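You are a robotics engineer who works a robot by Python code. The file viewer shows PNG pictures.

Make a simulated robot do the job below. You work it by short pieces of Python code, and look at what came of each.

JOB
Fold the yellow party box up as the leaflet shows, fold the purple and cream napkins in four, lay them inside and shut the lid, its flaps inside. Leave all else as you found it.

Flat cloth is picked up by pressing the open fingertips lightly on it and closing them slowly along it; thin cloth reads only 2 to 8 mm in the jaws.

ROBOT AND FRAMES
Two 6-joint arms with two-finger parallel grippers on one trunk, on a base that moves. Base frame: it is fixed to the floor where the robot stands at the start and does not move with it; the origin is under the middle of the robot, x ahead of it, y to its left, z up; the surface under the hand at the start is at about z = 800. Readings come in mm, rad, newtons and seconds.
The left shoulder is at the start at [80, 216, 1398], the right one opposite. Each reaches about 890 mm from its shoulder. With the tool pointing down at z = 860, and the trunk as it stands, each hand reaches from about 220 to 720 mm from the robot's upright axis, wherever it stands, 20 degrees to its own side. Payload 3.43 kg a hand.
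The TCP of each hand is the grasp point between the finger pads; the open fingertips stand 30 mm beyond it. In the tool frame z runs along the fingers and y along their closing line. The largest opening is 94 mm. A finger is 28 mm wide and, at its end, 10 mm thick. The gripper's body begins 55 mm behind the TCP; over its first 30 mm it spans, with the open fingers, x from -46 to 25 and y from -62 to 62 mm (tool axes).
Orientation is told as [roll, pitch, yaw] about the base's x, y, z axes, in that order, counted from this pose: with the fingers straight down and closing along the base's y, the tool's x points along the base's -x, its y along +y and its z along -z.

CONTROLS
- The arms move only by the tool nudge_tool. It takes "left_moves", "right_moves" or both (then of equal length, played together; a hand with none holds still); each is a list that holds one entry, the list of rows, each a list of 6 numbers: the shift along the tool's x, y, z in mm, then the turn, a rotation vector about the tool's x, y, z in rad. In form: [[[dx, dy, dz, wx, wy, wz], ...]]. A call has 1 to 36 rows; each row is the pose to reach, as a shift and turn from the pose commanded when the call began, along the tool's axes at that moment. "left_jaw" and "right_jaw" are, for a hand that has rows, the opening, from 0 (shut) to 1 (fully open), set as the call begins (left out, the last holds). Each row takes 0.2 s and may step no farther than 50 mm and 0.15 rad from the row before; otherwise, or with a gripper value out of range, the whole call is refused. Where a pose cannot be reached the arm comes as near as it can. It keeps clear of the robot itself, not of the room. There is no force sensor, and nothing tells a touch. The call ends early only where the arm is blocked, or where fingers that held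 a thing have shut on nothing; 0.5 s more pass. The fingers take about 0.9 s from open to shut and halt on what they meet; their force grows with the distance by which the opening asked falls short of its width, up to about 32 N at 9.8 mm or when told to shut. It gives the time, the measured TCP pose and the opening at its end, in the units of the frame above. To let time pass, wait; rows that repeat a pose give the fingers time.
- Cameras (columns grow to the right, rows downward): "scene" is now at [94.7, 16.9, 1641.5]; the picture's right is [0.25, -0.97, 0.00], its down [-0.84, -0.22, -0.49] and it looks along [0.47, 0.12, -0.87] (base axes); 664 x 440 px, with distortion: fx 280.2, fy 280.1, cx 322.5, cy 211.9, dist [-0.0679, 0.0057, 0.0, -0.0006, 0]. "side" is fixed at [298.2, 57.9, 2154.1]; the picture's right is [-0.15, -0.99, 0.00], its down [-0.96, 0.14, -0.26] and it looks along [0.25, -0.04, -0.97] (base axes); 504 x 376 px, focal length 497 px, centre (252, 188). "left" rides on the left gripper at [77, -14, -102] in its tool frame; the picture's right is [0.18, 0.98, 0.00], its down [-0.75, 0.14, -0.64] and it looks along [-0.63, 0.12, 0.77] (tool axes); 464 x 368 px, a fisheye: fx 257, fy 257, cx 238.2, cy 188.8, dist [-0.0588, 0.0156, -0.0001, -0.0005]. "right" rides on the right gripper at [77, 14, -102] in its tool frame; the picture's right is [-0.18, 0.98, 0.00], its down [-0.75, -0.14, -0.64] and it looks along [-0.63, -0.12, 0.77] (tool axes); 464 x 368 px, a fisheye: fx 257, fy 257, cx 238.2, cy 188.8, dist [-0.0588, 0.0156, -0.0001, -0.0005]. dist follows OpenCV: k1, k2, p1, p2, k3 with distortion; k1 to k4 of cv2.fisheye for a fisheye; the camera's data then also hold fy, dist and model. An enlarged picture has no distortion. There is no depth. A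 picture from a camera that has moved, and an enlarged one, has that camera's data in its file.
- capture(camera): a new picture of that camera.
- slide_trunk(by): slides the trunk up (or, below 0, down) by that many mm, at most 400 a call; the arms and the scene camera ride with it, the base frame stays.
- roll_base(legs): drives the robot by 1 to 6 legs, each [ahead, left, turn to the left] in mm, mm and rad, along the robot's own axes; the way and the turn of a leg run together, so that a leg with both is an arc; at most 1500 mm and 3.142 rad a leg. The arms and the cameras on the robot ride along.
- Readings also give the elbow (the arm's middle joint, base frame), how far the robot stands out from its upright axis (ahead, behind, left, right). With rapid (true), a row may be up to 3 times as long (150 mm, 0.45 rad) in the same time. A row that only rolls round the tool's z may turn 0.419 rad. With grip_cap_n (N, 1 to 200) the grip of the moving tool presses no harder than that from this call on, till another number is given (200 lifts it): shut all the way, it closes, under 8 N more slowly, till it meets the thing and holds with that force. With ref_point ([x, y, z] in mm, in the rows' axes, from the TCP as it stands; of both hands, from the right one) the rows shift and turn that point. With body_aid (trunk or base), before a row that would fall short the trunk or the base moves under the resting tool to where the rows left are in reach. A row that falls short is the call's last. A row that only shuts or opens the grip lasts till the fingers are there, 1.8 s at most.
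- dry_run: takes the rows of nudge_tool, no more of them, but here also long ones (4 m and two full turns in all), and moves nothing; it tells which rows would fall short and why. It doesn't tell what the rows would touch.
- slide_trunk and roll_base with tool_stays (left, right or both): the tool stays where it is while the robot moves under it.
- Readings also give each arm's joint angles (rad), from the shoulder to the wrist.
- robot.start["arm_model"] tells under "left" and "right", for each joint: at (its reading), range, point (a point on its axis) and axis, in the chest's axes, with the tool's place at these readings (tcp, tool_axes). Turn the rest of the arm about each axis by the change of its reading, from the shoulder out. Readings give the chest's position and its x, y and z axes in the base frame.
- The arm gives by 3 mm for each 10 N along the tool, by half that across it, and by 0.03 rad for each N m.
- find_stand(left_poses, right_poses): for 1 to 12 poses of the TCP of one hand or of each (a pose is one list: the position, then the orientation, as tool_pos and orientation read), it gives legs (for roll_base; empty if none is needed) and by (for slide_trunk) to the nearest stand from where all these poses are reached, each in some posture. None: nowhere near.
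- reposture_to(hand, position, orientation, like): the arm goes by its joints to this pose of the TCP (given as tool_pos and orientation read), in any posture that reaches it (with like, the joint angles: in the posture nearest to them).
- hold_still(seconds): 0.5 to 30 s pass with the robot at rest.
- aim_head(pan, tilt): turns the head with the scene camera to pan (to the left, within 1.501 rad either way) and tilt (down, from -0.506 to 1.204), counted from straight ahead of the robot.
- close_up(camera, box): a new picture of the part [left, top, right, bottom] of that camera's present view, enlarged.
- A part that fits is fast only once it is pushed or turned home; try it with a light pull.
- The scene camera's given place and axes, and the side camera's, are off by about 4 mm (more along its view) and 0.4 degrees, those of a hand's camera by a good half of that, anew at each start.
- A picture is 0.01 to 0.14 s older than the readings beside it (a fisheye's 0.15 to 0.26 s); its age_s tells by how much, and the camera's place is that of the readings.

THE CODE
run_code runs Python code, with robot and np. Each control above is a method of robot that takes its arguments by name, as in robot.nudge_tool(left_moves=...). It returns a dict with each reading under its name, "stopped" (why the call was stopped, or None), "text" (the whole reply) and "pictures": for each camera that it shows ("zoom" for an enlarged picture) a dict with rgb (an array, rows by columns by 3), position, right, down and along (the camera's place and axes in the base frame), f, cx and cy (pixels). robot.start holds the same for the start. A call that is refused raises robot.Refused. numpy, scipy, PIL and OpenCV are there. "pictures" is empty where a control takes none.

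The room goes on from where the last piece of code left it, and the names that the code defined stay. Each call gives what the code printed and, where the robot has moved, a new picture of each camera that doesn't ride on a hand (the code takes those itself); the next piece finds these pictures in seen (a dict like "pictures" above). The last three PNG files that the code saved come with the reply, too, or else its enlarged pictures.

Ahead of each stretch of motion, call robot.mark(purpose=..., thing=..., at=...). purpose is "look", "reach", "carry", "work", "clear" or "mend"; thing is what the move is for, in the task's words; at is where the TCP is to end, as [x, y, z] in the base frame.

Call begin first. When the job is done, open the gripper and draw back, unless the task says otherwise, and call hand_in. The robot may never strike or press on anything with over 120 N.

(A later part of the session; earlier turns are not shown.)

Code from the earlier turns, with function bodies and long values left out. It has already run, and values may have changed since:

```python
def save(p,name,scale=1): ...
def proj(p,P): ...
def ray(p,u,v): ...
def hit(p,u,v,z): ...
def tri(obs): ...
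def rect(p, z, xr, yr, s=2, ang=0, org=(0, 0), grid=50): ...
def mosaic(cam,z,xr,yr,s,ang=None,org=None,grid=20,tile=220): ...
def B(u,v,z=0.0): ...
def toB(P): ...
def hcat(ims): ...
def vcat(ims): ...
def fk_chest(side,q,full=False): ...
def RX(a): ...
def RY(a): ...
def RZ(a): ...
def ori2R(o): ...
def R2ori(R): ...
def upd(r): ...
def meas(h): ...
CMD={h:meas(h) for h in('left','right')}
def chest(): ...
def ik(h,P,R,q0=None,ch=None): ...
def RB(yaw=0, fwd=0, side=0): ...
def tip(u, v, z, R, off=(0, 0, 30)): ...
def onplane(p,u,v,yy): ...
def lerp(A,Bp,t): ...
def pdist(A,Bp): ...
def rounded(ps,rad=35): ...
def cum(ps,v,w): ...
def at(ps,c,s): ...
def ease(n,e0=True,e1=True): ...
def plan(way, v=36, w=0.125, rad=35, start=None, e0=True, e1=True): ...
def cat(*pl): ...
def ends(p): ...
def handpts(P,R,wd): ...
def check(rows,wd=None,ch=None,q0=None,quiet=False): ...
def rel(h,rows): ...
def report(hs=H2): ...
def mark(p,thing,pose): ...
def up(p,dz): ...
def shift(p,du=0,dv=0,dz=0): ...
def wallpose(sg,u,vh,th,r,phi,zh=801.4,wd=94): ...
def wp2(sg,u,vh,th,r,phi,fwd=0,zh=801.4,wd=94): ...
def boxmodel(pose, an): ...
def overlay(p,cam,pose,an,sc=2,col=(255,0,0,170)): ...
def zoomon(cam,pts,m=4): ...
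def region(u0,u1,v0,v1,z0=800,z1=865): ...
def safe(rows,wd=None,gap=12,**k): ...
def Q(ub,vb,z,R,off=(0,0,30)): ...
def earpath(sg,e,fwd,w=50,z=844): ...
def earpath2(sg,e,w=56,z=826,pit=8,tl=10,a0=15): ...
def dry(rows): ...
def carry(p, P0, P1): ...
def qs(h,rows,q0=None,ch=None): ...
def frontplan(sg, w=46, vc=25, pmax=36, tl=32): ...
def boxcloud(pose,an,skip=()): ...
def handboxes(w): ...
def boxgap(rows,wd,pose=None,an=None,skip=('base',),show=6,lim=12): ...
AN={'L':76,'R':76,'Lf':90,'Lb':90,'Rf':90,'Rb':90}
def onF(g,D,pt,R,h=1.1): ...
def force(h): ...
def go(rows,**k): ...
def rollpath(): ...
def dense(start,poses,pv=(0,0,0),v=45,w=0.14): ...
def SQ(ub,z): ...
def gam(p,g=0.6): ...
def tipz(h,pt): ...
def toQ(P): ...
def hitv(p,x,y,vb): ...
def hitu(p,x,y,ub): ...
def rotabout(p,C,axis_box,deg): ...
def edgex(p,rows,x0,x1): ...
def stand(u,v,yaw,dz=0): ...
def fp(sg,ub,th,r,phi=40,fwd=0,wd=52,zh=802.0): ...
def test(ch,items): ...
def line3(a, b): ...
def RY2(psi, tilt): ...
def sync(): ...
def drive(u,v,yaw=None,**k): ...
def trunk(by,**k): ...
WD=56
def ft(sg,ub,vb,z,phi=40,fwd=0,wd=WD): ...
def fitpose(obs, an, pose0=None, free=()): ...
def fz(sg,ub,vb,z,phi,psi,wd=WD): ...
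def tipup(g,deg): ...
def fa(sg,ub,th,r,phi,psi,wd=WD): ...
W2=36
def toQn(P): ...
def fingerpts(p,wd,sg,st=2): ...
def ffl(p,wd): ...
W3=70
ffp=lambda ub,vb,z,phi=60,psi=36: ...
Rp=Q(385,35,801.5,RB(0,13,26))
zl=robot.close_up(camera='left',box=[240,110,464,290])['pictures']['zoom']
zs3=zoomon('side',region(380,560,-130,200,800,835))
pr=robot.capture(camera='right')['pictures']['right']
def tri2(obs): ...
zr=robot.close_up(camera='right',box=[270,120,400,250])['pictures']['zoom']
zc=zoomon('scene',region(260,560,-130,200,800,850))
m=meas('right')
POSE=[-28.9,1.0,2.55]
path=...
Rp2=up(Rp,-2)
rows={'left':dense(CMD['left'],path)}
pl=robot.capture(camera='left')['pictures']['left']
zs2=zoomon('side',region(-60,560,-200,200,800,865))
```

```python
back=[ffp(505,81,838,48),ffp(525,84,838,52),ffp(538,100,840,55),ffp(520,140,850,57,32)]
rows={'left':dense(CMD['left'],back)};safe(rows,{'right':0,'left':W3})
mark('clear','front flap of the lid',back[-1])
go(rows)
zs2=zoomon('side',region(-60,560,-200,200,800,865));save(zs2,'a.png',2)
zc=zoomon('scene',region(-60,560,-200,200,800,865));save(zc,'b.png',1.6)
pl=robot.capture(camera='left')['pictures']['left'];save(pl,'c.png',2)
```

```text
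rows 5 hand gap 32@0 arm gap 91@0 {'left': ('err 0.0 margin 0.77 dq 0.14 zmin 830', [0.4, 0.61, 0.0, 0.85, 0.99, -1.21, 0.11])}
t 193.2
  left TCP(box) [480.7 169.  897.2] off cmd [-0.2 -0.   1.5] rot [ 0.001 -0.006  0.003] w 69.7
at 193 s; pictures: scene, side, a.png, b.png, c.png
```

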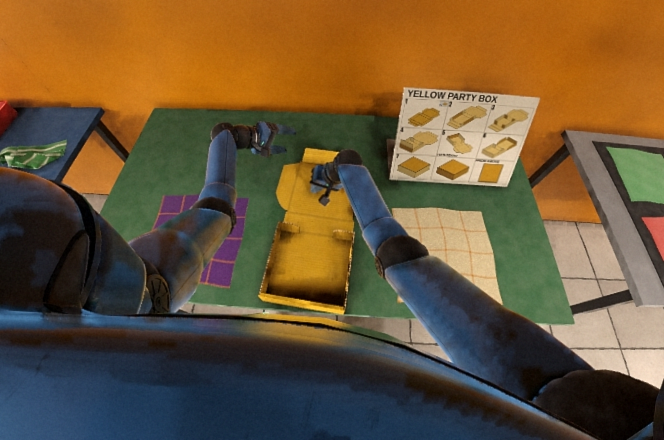

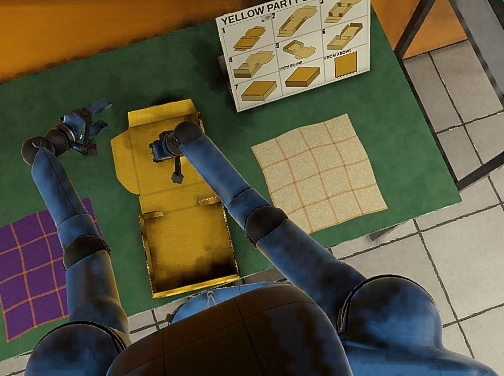

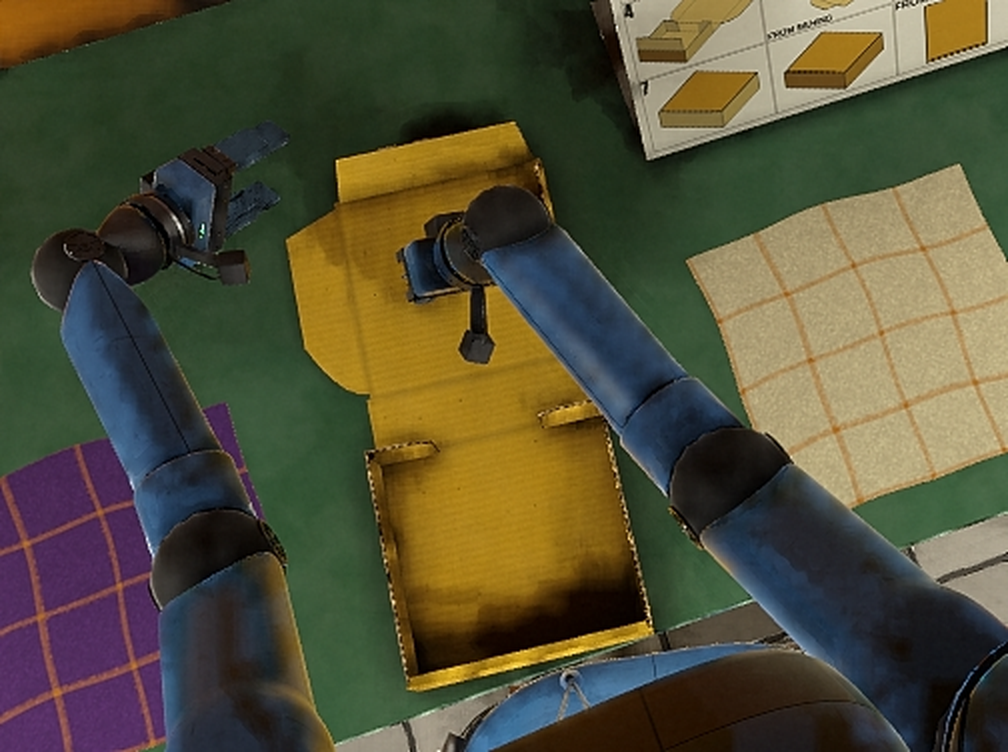

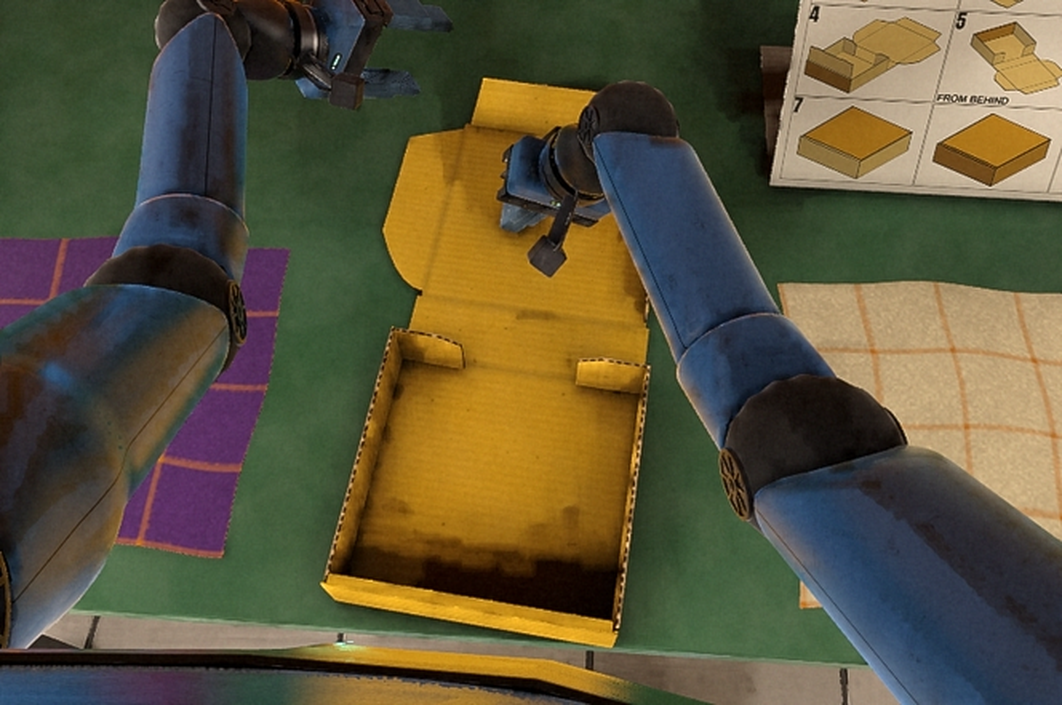

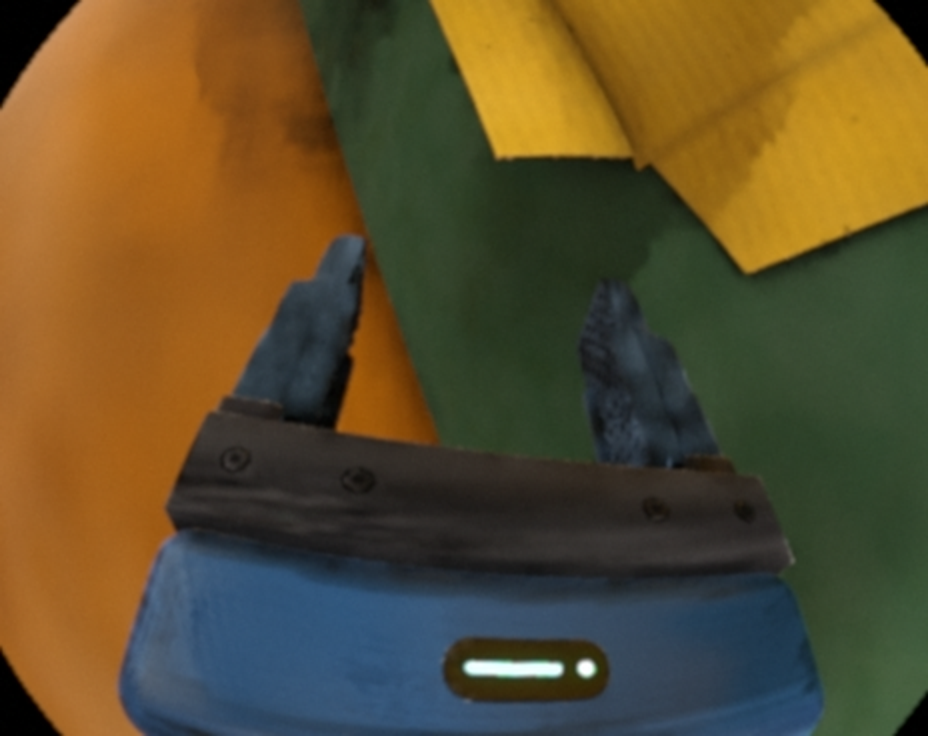

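```python
o=[(zs2,'side','DF',2,335/2,160/2),(zs2,'side','DF',1,515/2,121/2),(zs2,'side','DL',6,286/2,240/2),(zs2,'side','F',3,409/2,691/2),(zs2,'side','F',0,653/2,635/2),
(zc,'scene','DF',2,483/1.6,78/1.6),(zc,'scene','DL',6,410/1.6,137/1.6),(zc,'scene','DL',5,382/1.6,229/1.6),(zc,'scene','F',3,333/1.6,602/1.6),(zc,'scene','F',0,614/1.6,647/1.6),
(pl,'left','DF',2,496/2,158/2),(pl,'left','DL',6,748/2,273/2),(pl,'left','D',2,639/2,169/2)]
x=fitpose(o,{**AN,'DF':50},[-28,55,-5],free=('DF',));POSE=x[:3];AN['DF']=x[3]
overlay(zs2,'side',POSE,AN,2).save('a.png');overlay(zc,'scene',POSE,AN,1.6).save('b.png')
```

```text
fit [-32.45  48.3   -4.74  63.46] res [1.1 1.6 0.2 7.5 2.  1.1 1.4 1.8 4.7 6.3 2.2 2.8 2.2]
at 193 s; pictures: a.png, b.png
```

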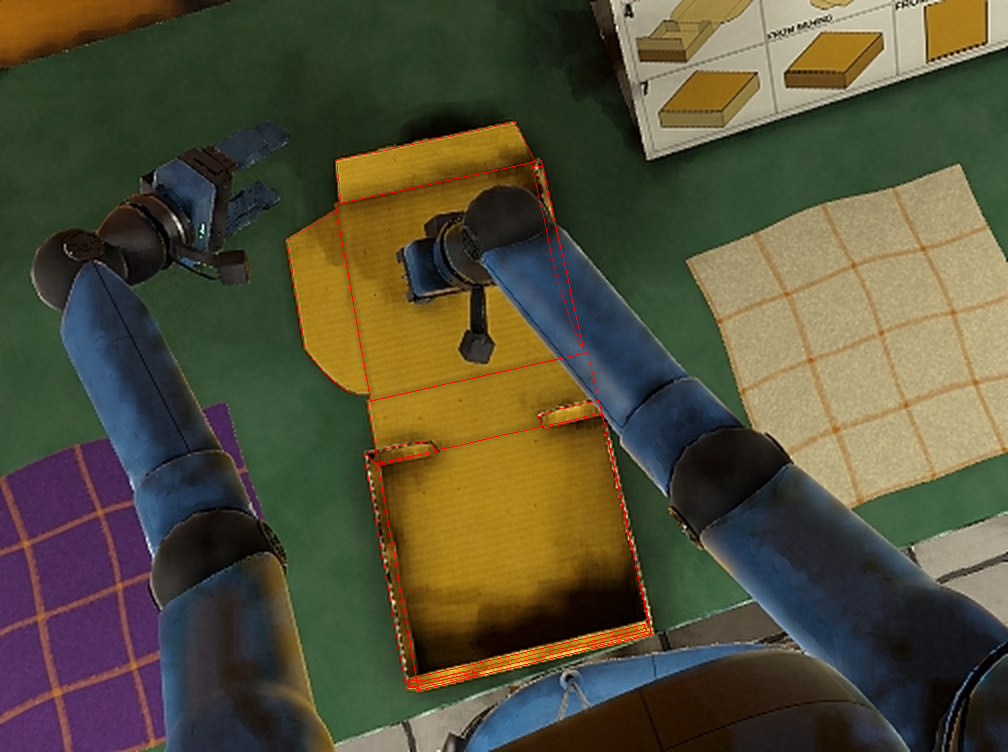

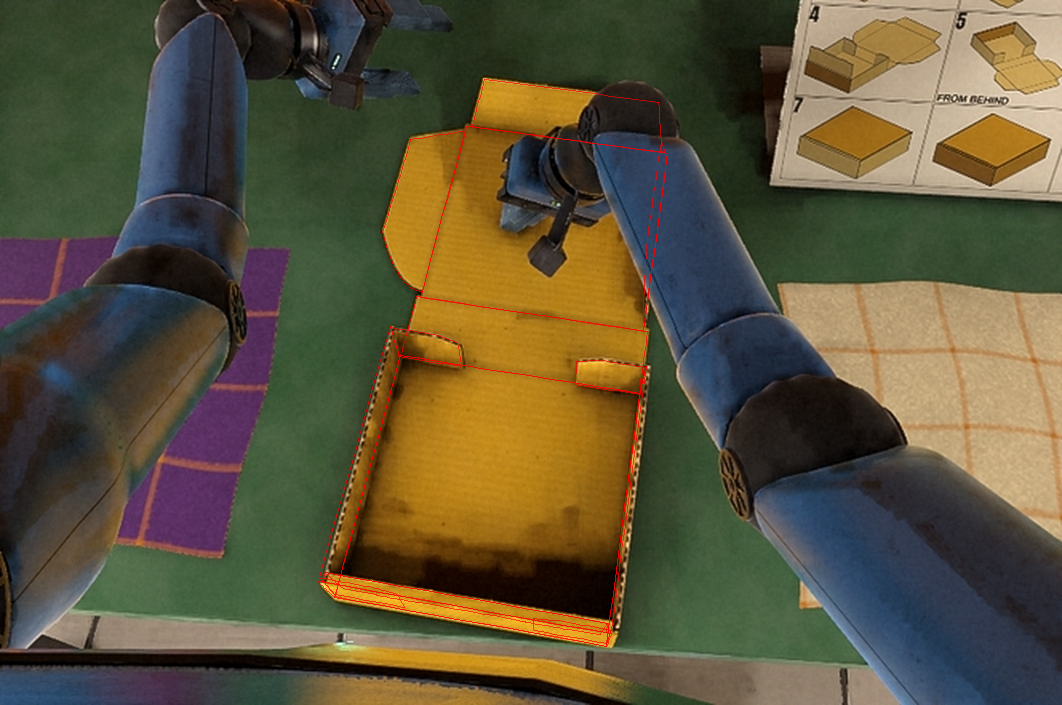

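```python
POSE=[-32.3,48.3,-4.74];AN['L']=88
Rg=Q(392,-104.5,821,RB(0,10,1))
Ls=fz(1,392,178,813,62,10);Lu=fz(1,398,140,809.8,62,10)
rows=plan({'right':[up(CMD['right'],55),Q(390,-60,884,RB(0,11,8)),Q(392,-101,880,RB(0,10,-2)),Q(392,-101,845,RB(0,10,-2)),Rg],'left':[fz(1,470,186,842,60,22),Ls]},rad=20)
safe(rows,{'right':36,'left':WD});boxgap(rows,{'right':36,'left':WD},lim=6);print(ik('left',*Lu)[1:]);dry(rows)
mark('reach','right flap to lift the lid, left flap to fold it',Rg)
n=2
ok=go({h:rows[h][:n] for h in rows},lj=WD,quiet=True) and go({h:rows[h][n:] for h in rows},rj=36)
pr=robot.capture(camera='right')['pictures']['right'];overlay(pr,'right',POSE,AN,2).save('c.png')
pl=robot.capture(camera='left')['pictures']['left'];overlay(pl,'left',POSE,AN,2).save('b.png')
```

```text
rows 9 hand gap 101@0 arm gap 176@0 {'right': ('err 0.0 margin 0.39 dq 0.16 zmin 802', [-0.45, 0.6, 0.0, 1.01, -0.05, -1.45, 0.37]), 'left': ('err 1.9 margin 0.01 dq 0.25 zmin 804', [0.55, 0.91, 0.0, 0.05, 1.01, -1.51, -0.67])}
Traceback (most recent call last):
  File "code130", line 5, in <module>
    safe(rows,{'right':36,'left':WD});boxgap(rows,{'right':36,'left':WD},lim=6);print(ik('left',*Lu)[1:]);dry(rows)
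    ~~~~^^^^^^^^^^^^^^^^^^^^^^^^^^^^^
  File "code24", line 10, in safe
    assert all(float(x)<1.5 for x in re.findall(r'err ([\d.]+)',s)),'reach'
           ~~~^^^^^^^^^^^^^^^^^^^^^^^^^^^^^^^^^^^^^^^^^^^^^^^^^^^^^
AssertionError: reach
at 193 s; pictures: none, as the robot has not moved
```

```python
Ls=fz(1,382,179,813,62,18);Lu=fz(1,394,140,809.8,62,18)
rows=plan({'right':[up(CMD['right'],55),Q(390,-60,884,RB(0,11,8)),Q(392,-101,880,RB(0,10,-2)),Q(392,-101,845,RB(0,10,-2)),Rg],'left':[fz(1,445,186,842,60,30),Ls]},rad=20)
safe(rows,{'right':36,'left':WD});boxgap(rows,{'right':36,'left':WD},lim=6);print(ik('left',*Lu)[1:]);assert dry(rows)
mark('reach','right flap to lift the lid, left flap to fold it',Rg)
n=2
ok=go({h:rows[h][:n] for h in rows},lj=WD,quiet=True) and go({h:rows[h][n:] for h in rows},rj=36)
pr=robot.capture(camera='right')['pictures']['right'];overlay(pr,'right',POSE,AN,2).save('c.png')
pl=robot.capture(camera='left')['pictures']['left'];overlay(pl,'left',POSE,AN,2).save('b.png')
```

```text
rows 9 hand gap 100@0 arm gap 174@0 {'right': ('err 0.0 margin 0.39 dq 0.16 zmin 802', [-0.45, 0.6, 0.0, 1.01, -0.05, -1.45, 0.37]), 'left': ('err 0.0 margin 0.39 dq 0.06 zmin 804', [0.58, 0.52, 0.0, 0.81, 1.06, -1.61, -0.29])}
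 boxgap right ['0:1 tip/D']
 boxgap left []
(4.3368676830082215e-08, 0.45827780965713494)
dry: every row is in reach
t 197.0
  right TCP(box) [344.1 -88.4 851.9] off cmd [-0.4 -0.   1.4] rot [-0.002 -0.002  0.005] w 35.9
  left TCP(box) [359.4 208.4 852.2] off cmd [-0.7  0.2  0.4] rot [ 0.001 -0.002  0.002] w 55.9
at 197 s; pictures: scene, side, c.png, b.png
```

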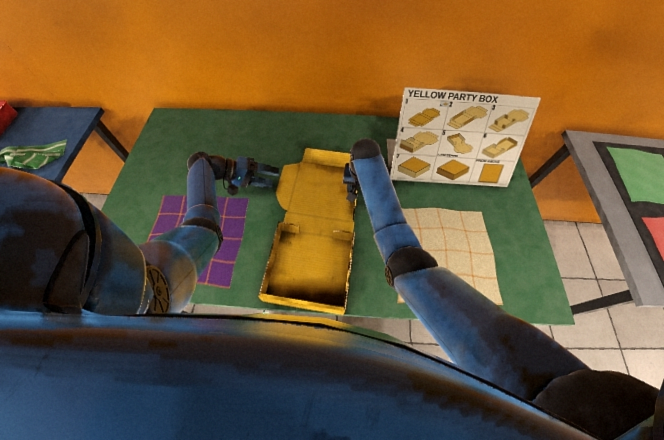

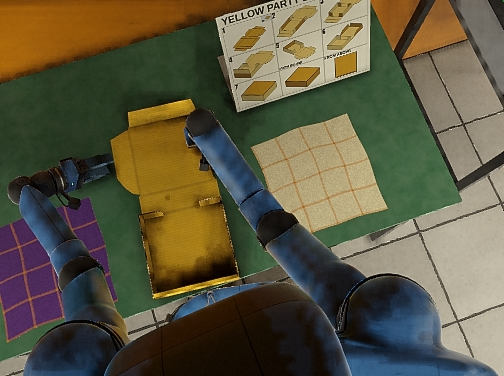

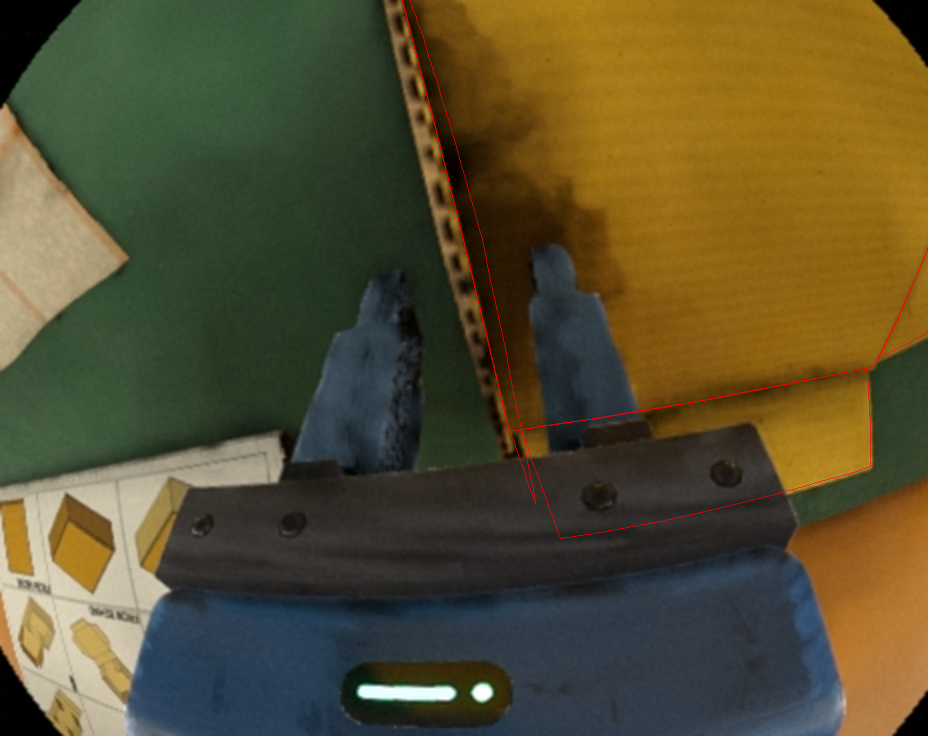

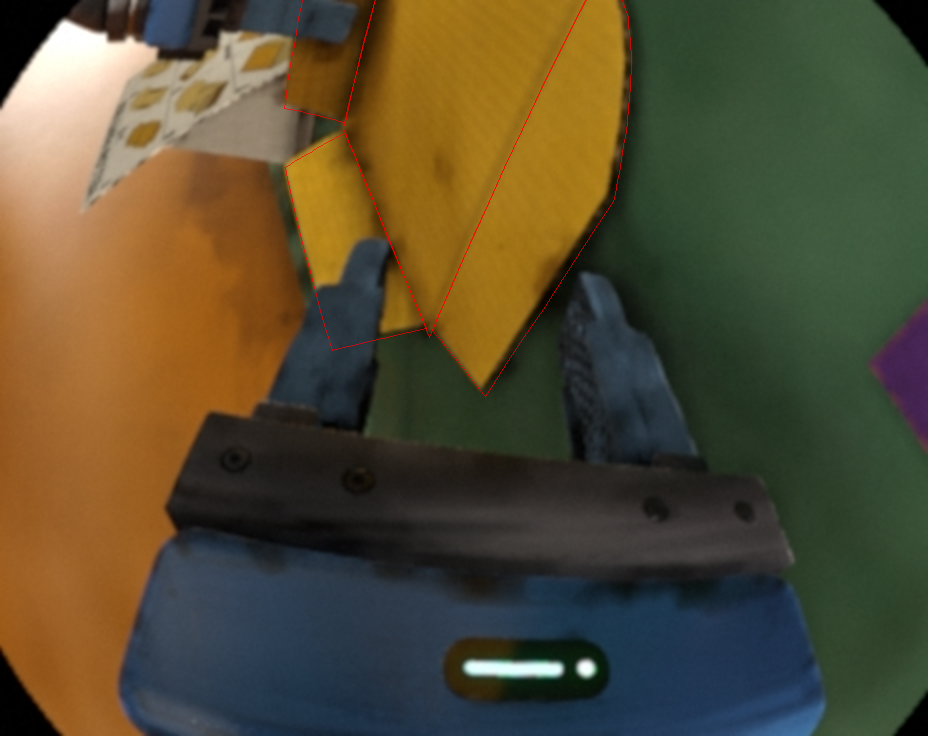

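```python
print(toQ(hit(pr,452/2,240/2,854.5)),toQ(hit(pr,485/2,370/2,854.5)))
go({'right':[Rg]},rj=0,quiet=True)
Rl=tipup(Rg,5.3)
mark('carry','lid, lifted to free the left flap',Rl)
go(plan({'right':[Rl]},v=16))
pl=robot.capture(camera='left')['pictures']['left'];overlay(pl,'left',POSE,AN,2).save('b.png')
```

```text
[ 349.76587433 -103.57496288  854.5       ] [ 390.00668377 -103.75459091  854.5       ]
t 198.8
  right TCP(box) [337.9 -88.4 887.2] off cmd [-0.3 -0.6  1.1] rot [-0.002 -0.002 -0.002] w 6.5
at 199 s; pictures: scene, side, b.png
```

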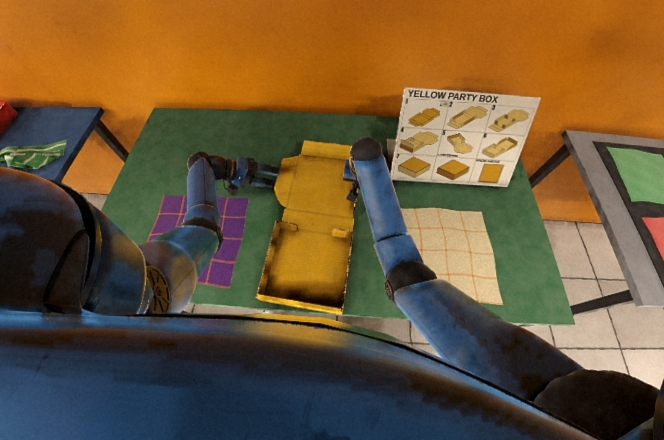

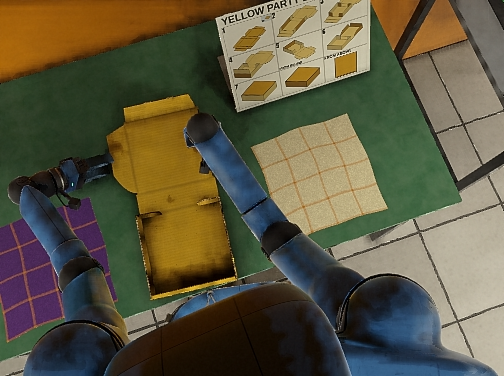

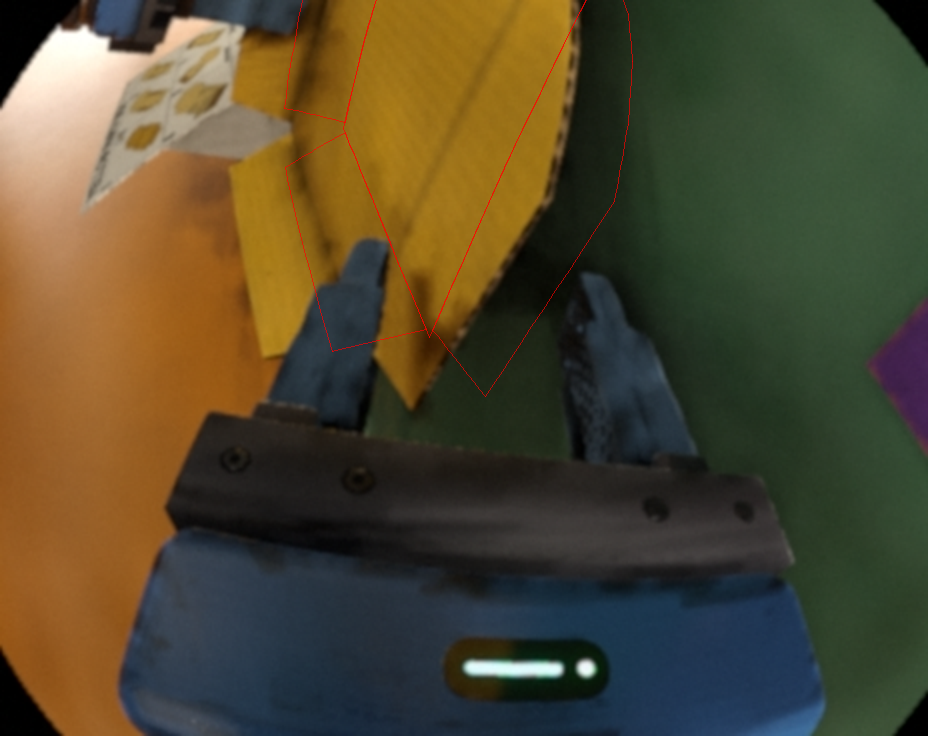

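```python
c1=hitv(pl,546/2,205/2,161.6);c2=hitv(pl,413/2,409/2,161.6);print(c1,c2);assert c1[2]>824
Rp=Q(392,-4,799,RB(0,9,18))
mark('reach','left flap of the lid',Lu)
go(plan({'left':[Lu]},v=22))
mark('carry','lid, down on the table',Rg)
go(plan({'right':[up(Rg,0.5)]},v=16))
a=plan({'right':[up(CMD['right'],52),Q(392,-72,880,RB(0,10,5))]},rad=15,e1=False)
b=plan({'right':[Q(392,-22,874,RB(0,9,15)),up(Rp,38)]},rad=25,start=ends(a),e0=False,e1=False)
b={'right':b['right']+dense(up(Rp,38),[up(Rp,16),Rp],v=22)}
q=safe(cat(a,b),{'right':24,'left':WD});boxgap(cat(a,b),{'right':24},lim=6)
mark('reach','middle of the lid, to pin it',Rp)
go({'right':[CMD['right']]},rj=24,quiet=True)
go(a,quiet=True) and go(b,rj=0);force('left');force('right')
pl=robot.capture(camera='left')['pictures']['left'];overlay(pl,'left',POSE,{**AN,'DL':24},2).save('b.png')
zs2=zoomon('side',region(-60,560,-200,200,800,865));overlay(zs2,'side',POSE,{**AN,'DL':24},2).save('a.png')
```

```text
[353.47161188 161.6        825.75300113] [465.96112787 161.6        837.67105536]
t 199.7
  left TCP(box) [368.2 168.7 848.8] off cmd [-0.7  0.4  0.2] rot [ 0.003 -0.001  0.002] w 55.9
t 201.3
  right TCP(box) [343.5 -88.9 852. ] off cmd [-1.  -0.6  1. ] rot [-0.002 -0.001 -0.001] w 6.5
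rows 8 hand gap 84@7 arm gap 189@7 {'right': ('err 0.0 margin 0.40 dq 0.11 zmin 790', [-0.5, 0.69, 0.0, 0.76, 0.24, -1.18, 0.38])}
 boxgap right ['0:5 tip/DR', '6:5 tip/D', '7:0 tip/D']
t 204.7
  right TCP(box) [351.7   3.9 834.7] off cmd [-0.9  0.8  7.5] rot [ 0.005 -0.005 -0.005] w 0.0
  left force on tool (box axes) [-12.  -1.  -2.] torque [ 0.03 -0.09  0.05]
  right force on tool (box axes) [-2. 12. 28.] torque [ 0.16 -0.16 -0.15]
at 205 s; pictures: scene, side, b.png, a.png
```

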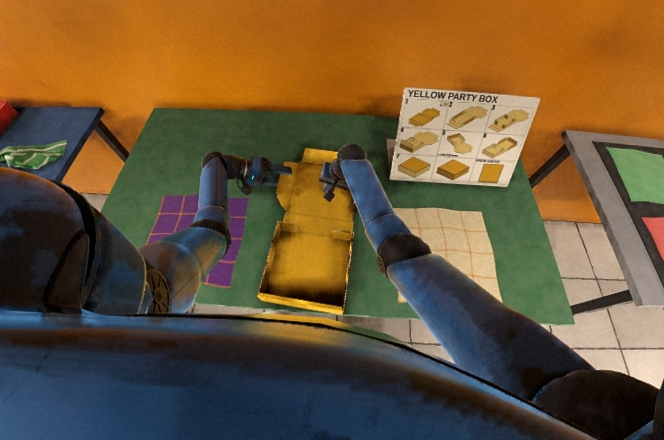

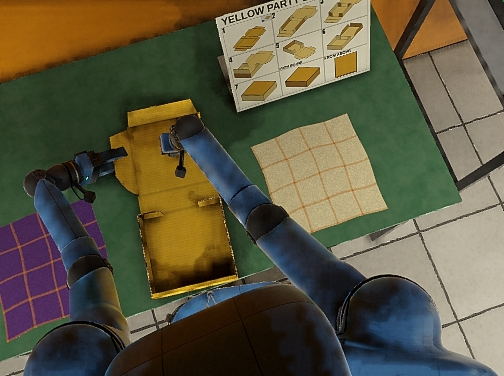

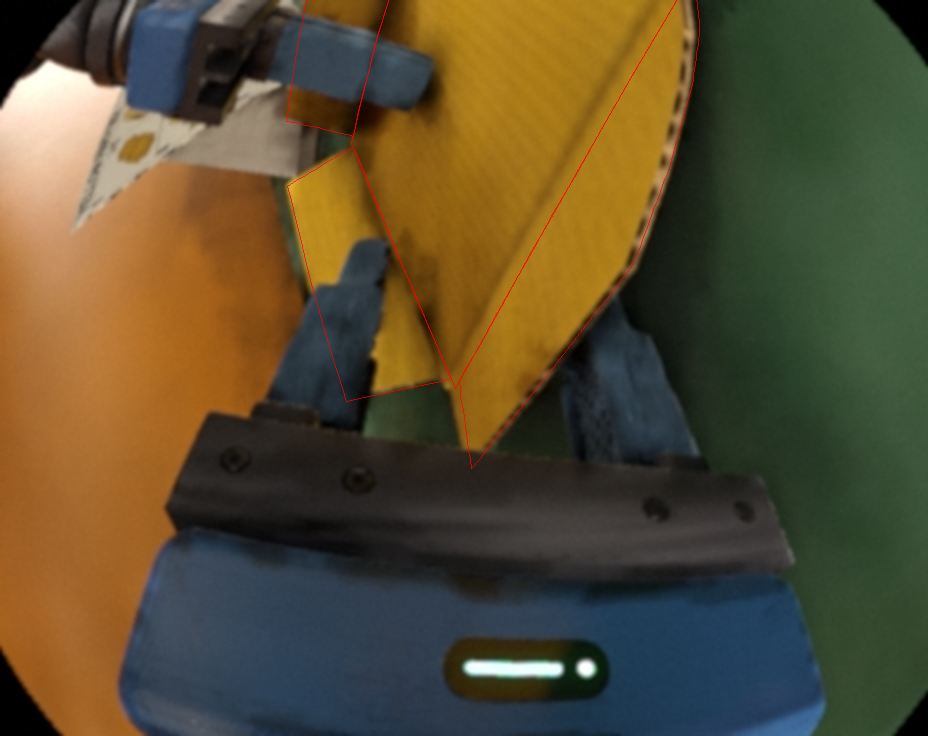

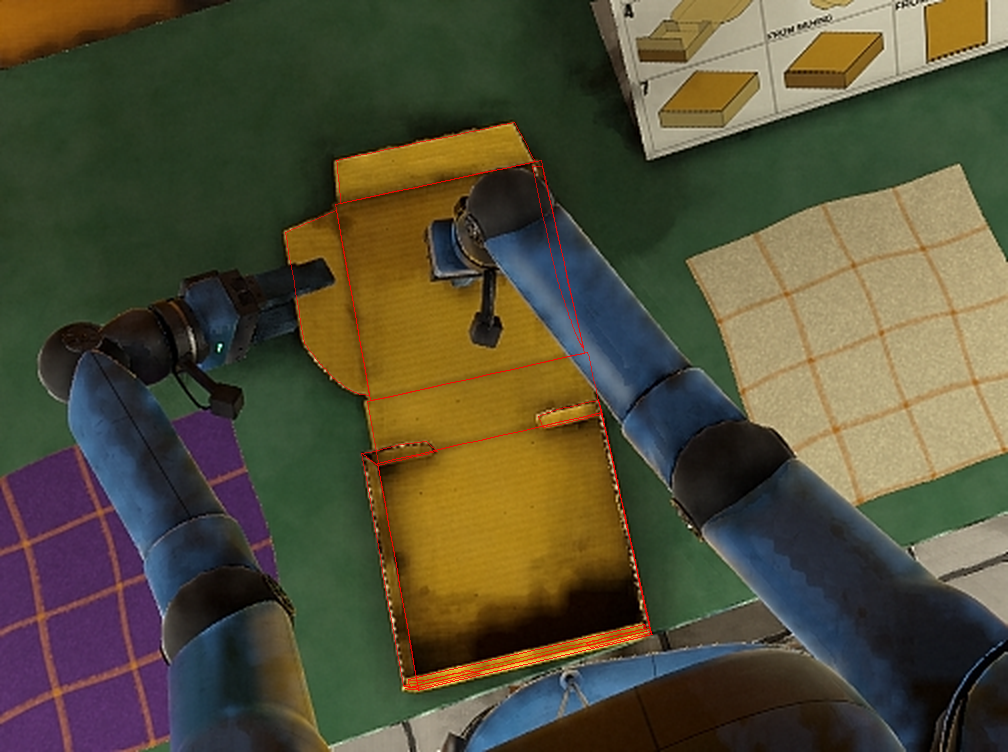

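```python
arc=[fa(1,394,25,38,57,16,52),fa(1,394,42,42,50,12,44),fa(1,394,62,44,44,8,38)]+[fa(1,394,th,r,40,5,W2) for th,r in[(85,44),(110,44),(133,45),(153,46),(166,47),(173,47)]]
rows={'left':dense(CMD['left'],arc)}
safe(rows,{'right':0,'left':W2});assert dry(rows)
mark('work','left flap of the lid',arc[-1])
go(rows,lj=W2);force('left')
r=robot.hold_still(seconds=2);upd(r)
pl=robot.capture(camera='left')['pictures']['left'];overlay(pl,'left',POSE,{**AN,'DL':175},2).save('b.png')
back=[fa(1,394,th,r_,ph,5,W2) for th,r_,ph in[(160,47,40),(135,47,38),(110,48,35),(88,52,32),(72,72,28)]]
rows={'left':dense(CMD['left'],back)};safe(rows,{'right':0,'left':W2})
mark('clear','left flap of the lid',back[-1])
go(rows)
pl=robot.capture(camera='left')['pictures']['left'];overlay(pl,'left',POSE,{**AN,'DL':98,'DR':93},2).save('a.png')
pr=robot.capture(camera='right')['pictures']['right'];overlay(pr,'right',POSE,{**AN,'DL':98,'DR':93},2).save('c.png')
```

```text
rows 10 hand gap 25@7 arm gap 106@7 {'left': ('err 0.0 margin 0.29 dq 0.10 zmin 801', [0.23, 0.48, 0.0, 1.04, 0.7, -1.57, -0.07])}
dry: every row is in reach
t 207.2
  left TCP(box) [364.8  84.2 848.7] off cmd [-0.6  2.5  6.4] rot [ 0.01  -0.001  0.002] w 36.7
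  left force on tool (box axes) [-4.  2. 26.] torque [ 0.35 -0.07  0.05]
rows 5 hand gap 25@0 arm gap 104@1 {'left': ('err 0.0 margin 0.20 dq 0.07 zmin 812', [0.28, 0.5, 0.0, 1.28, 0.5, -1.81, 0.01])}
t 211.3
  left TCP(box) [370.1 142.8 906.2] off cmd [-1.  -0.2  0.8] rot [-0.002 -0.002  0.002] w 36.5
at 211 s; pictures: scene, side, b.png, a.png, c.png
```

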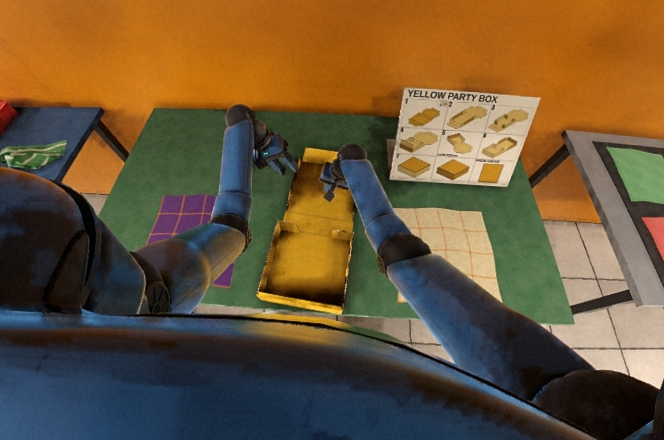

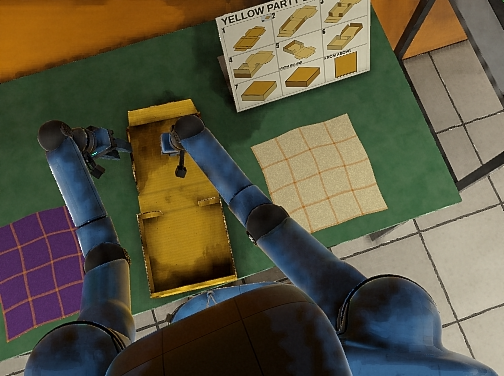

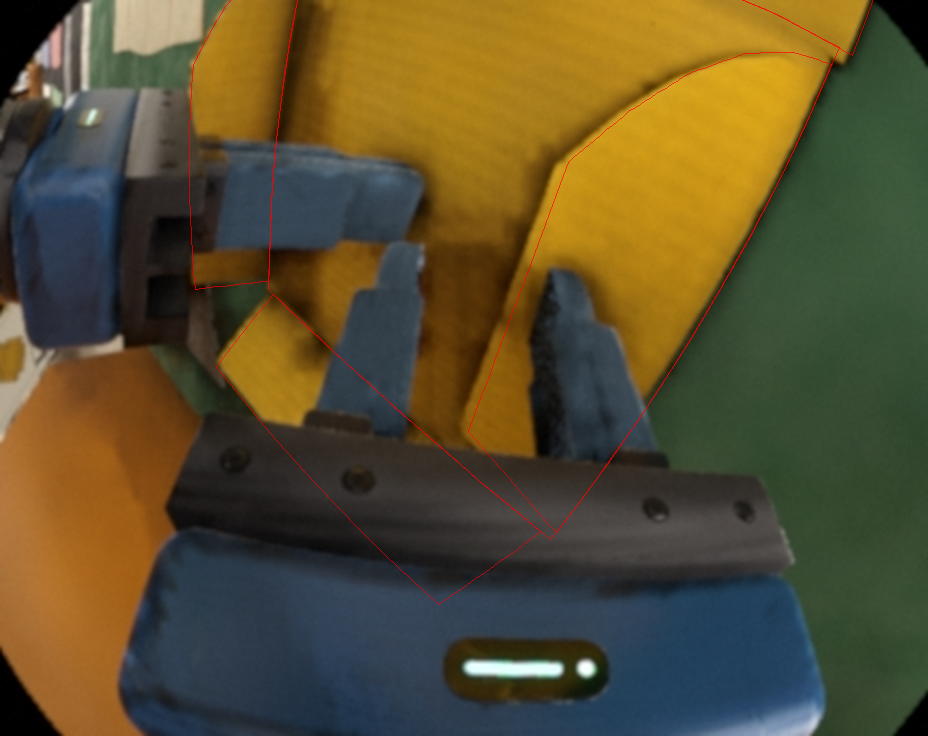

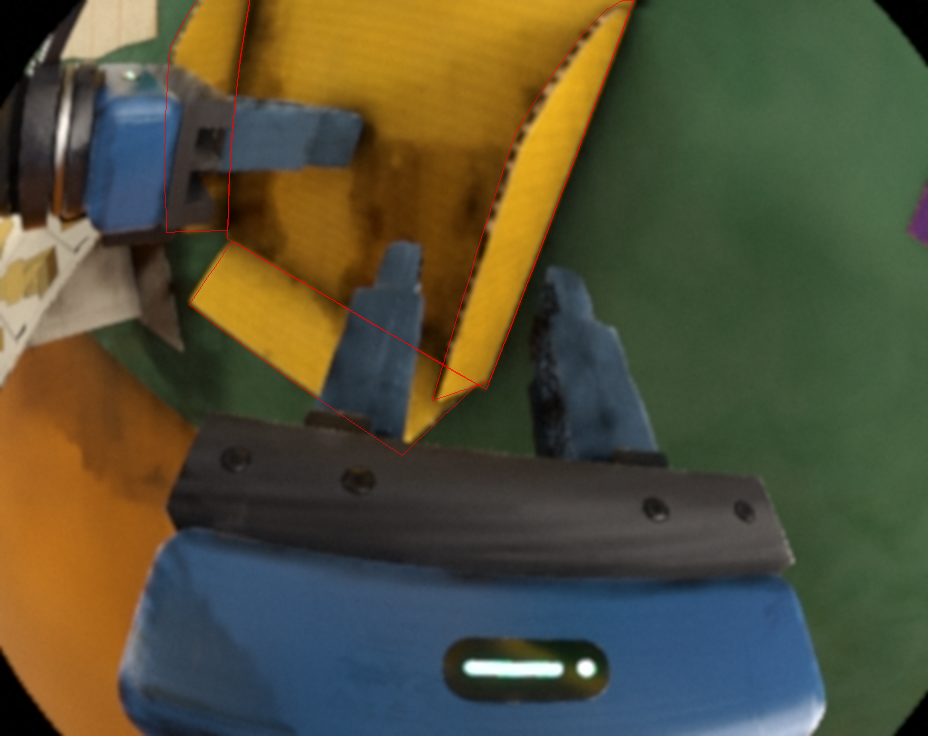

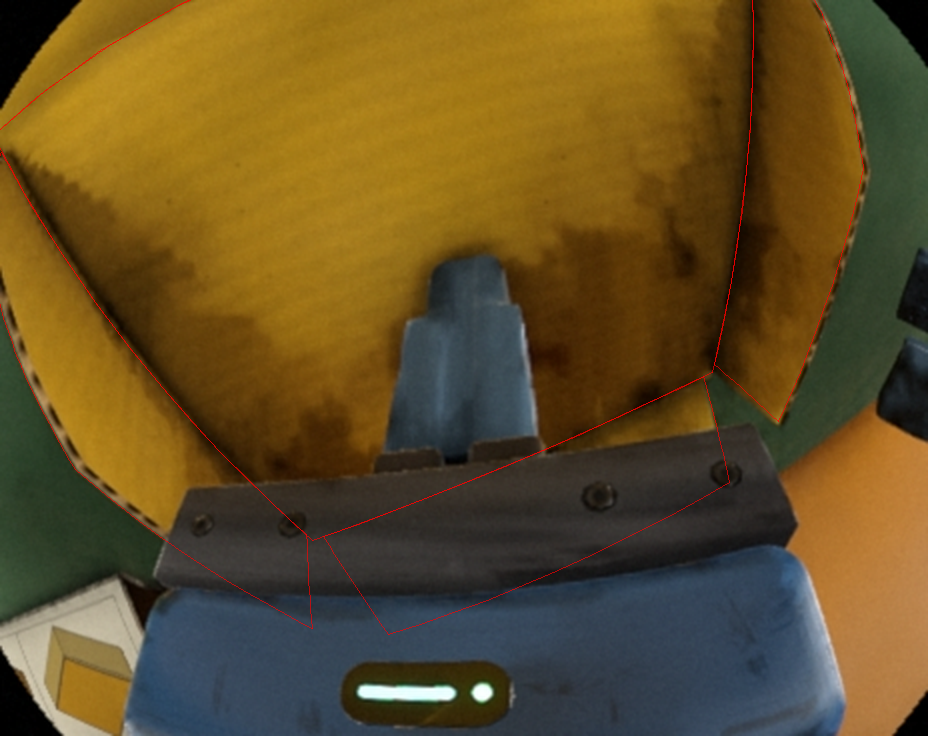

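```python
AN.update(DL=97,DR=94)
s0=robot.start['pictures']['scene']
for px in[(195,281),(432,301),(486,293)]:print('leg foot',toB(hit(s0,*px,0)).round())
for px in[(104,238),(163,88),(529,264),(500,97)]:print('table corner',toB(hit(s0,*px,800)).round())
a=mosaic('scene',801,(-60,340),(220,620),2.4,grid=50);a.save('a.png')
b=mosaic('side',801,(-60,340),(-570,-170),2.4,grid=50);b.save('b.png')
zz=robot.close_up(camera='side',box=[245,105,330,190])['pictures']['zoom'];save(zz,'c.png',2.4)
```

```text
leg foot [ 11. 728.   0.]
leg foot [  20. -674.    0.]
leg foot [   90. -1005.    -0.]
table corner [-61. 702. 800.]
table corner [717. 793. 800.]
table corner [ -26. -713.  800.]
table corner [ 800. -808.  800.]
at 211 s; pictures: a.png, b.png, c.png
```

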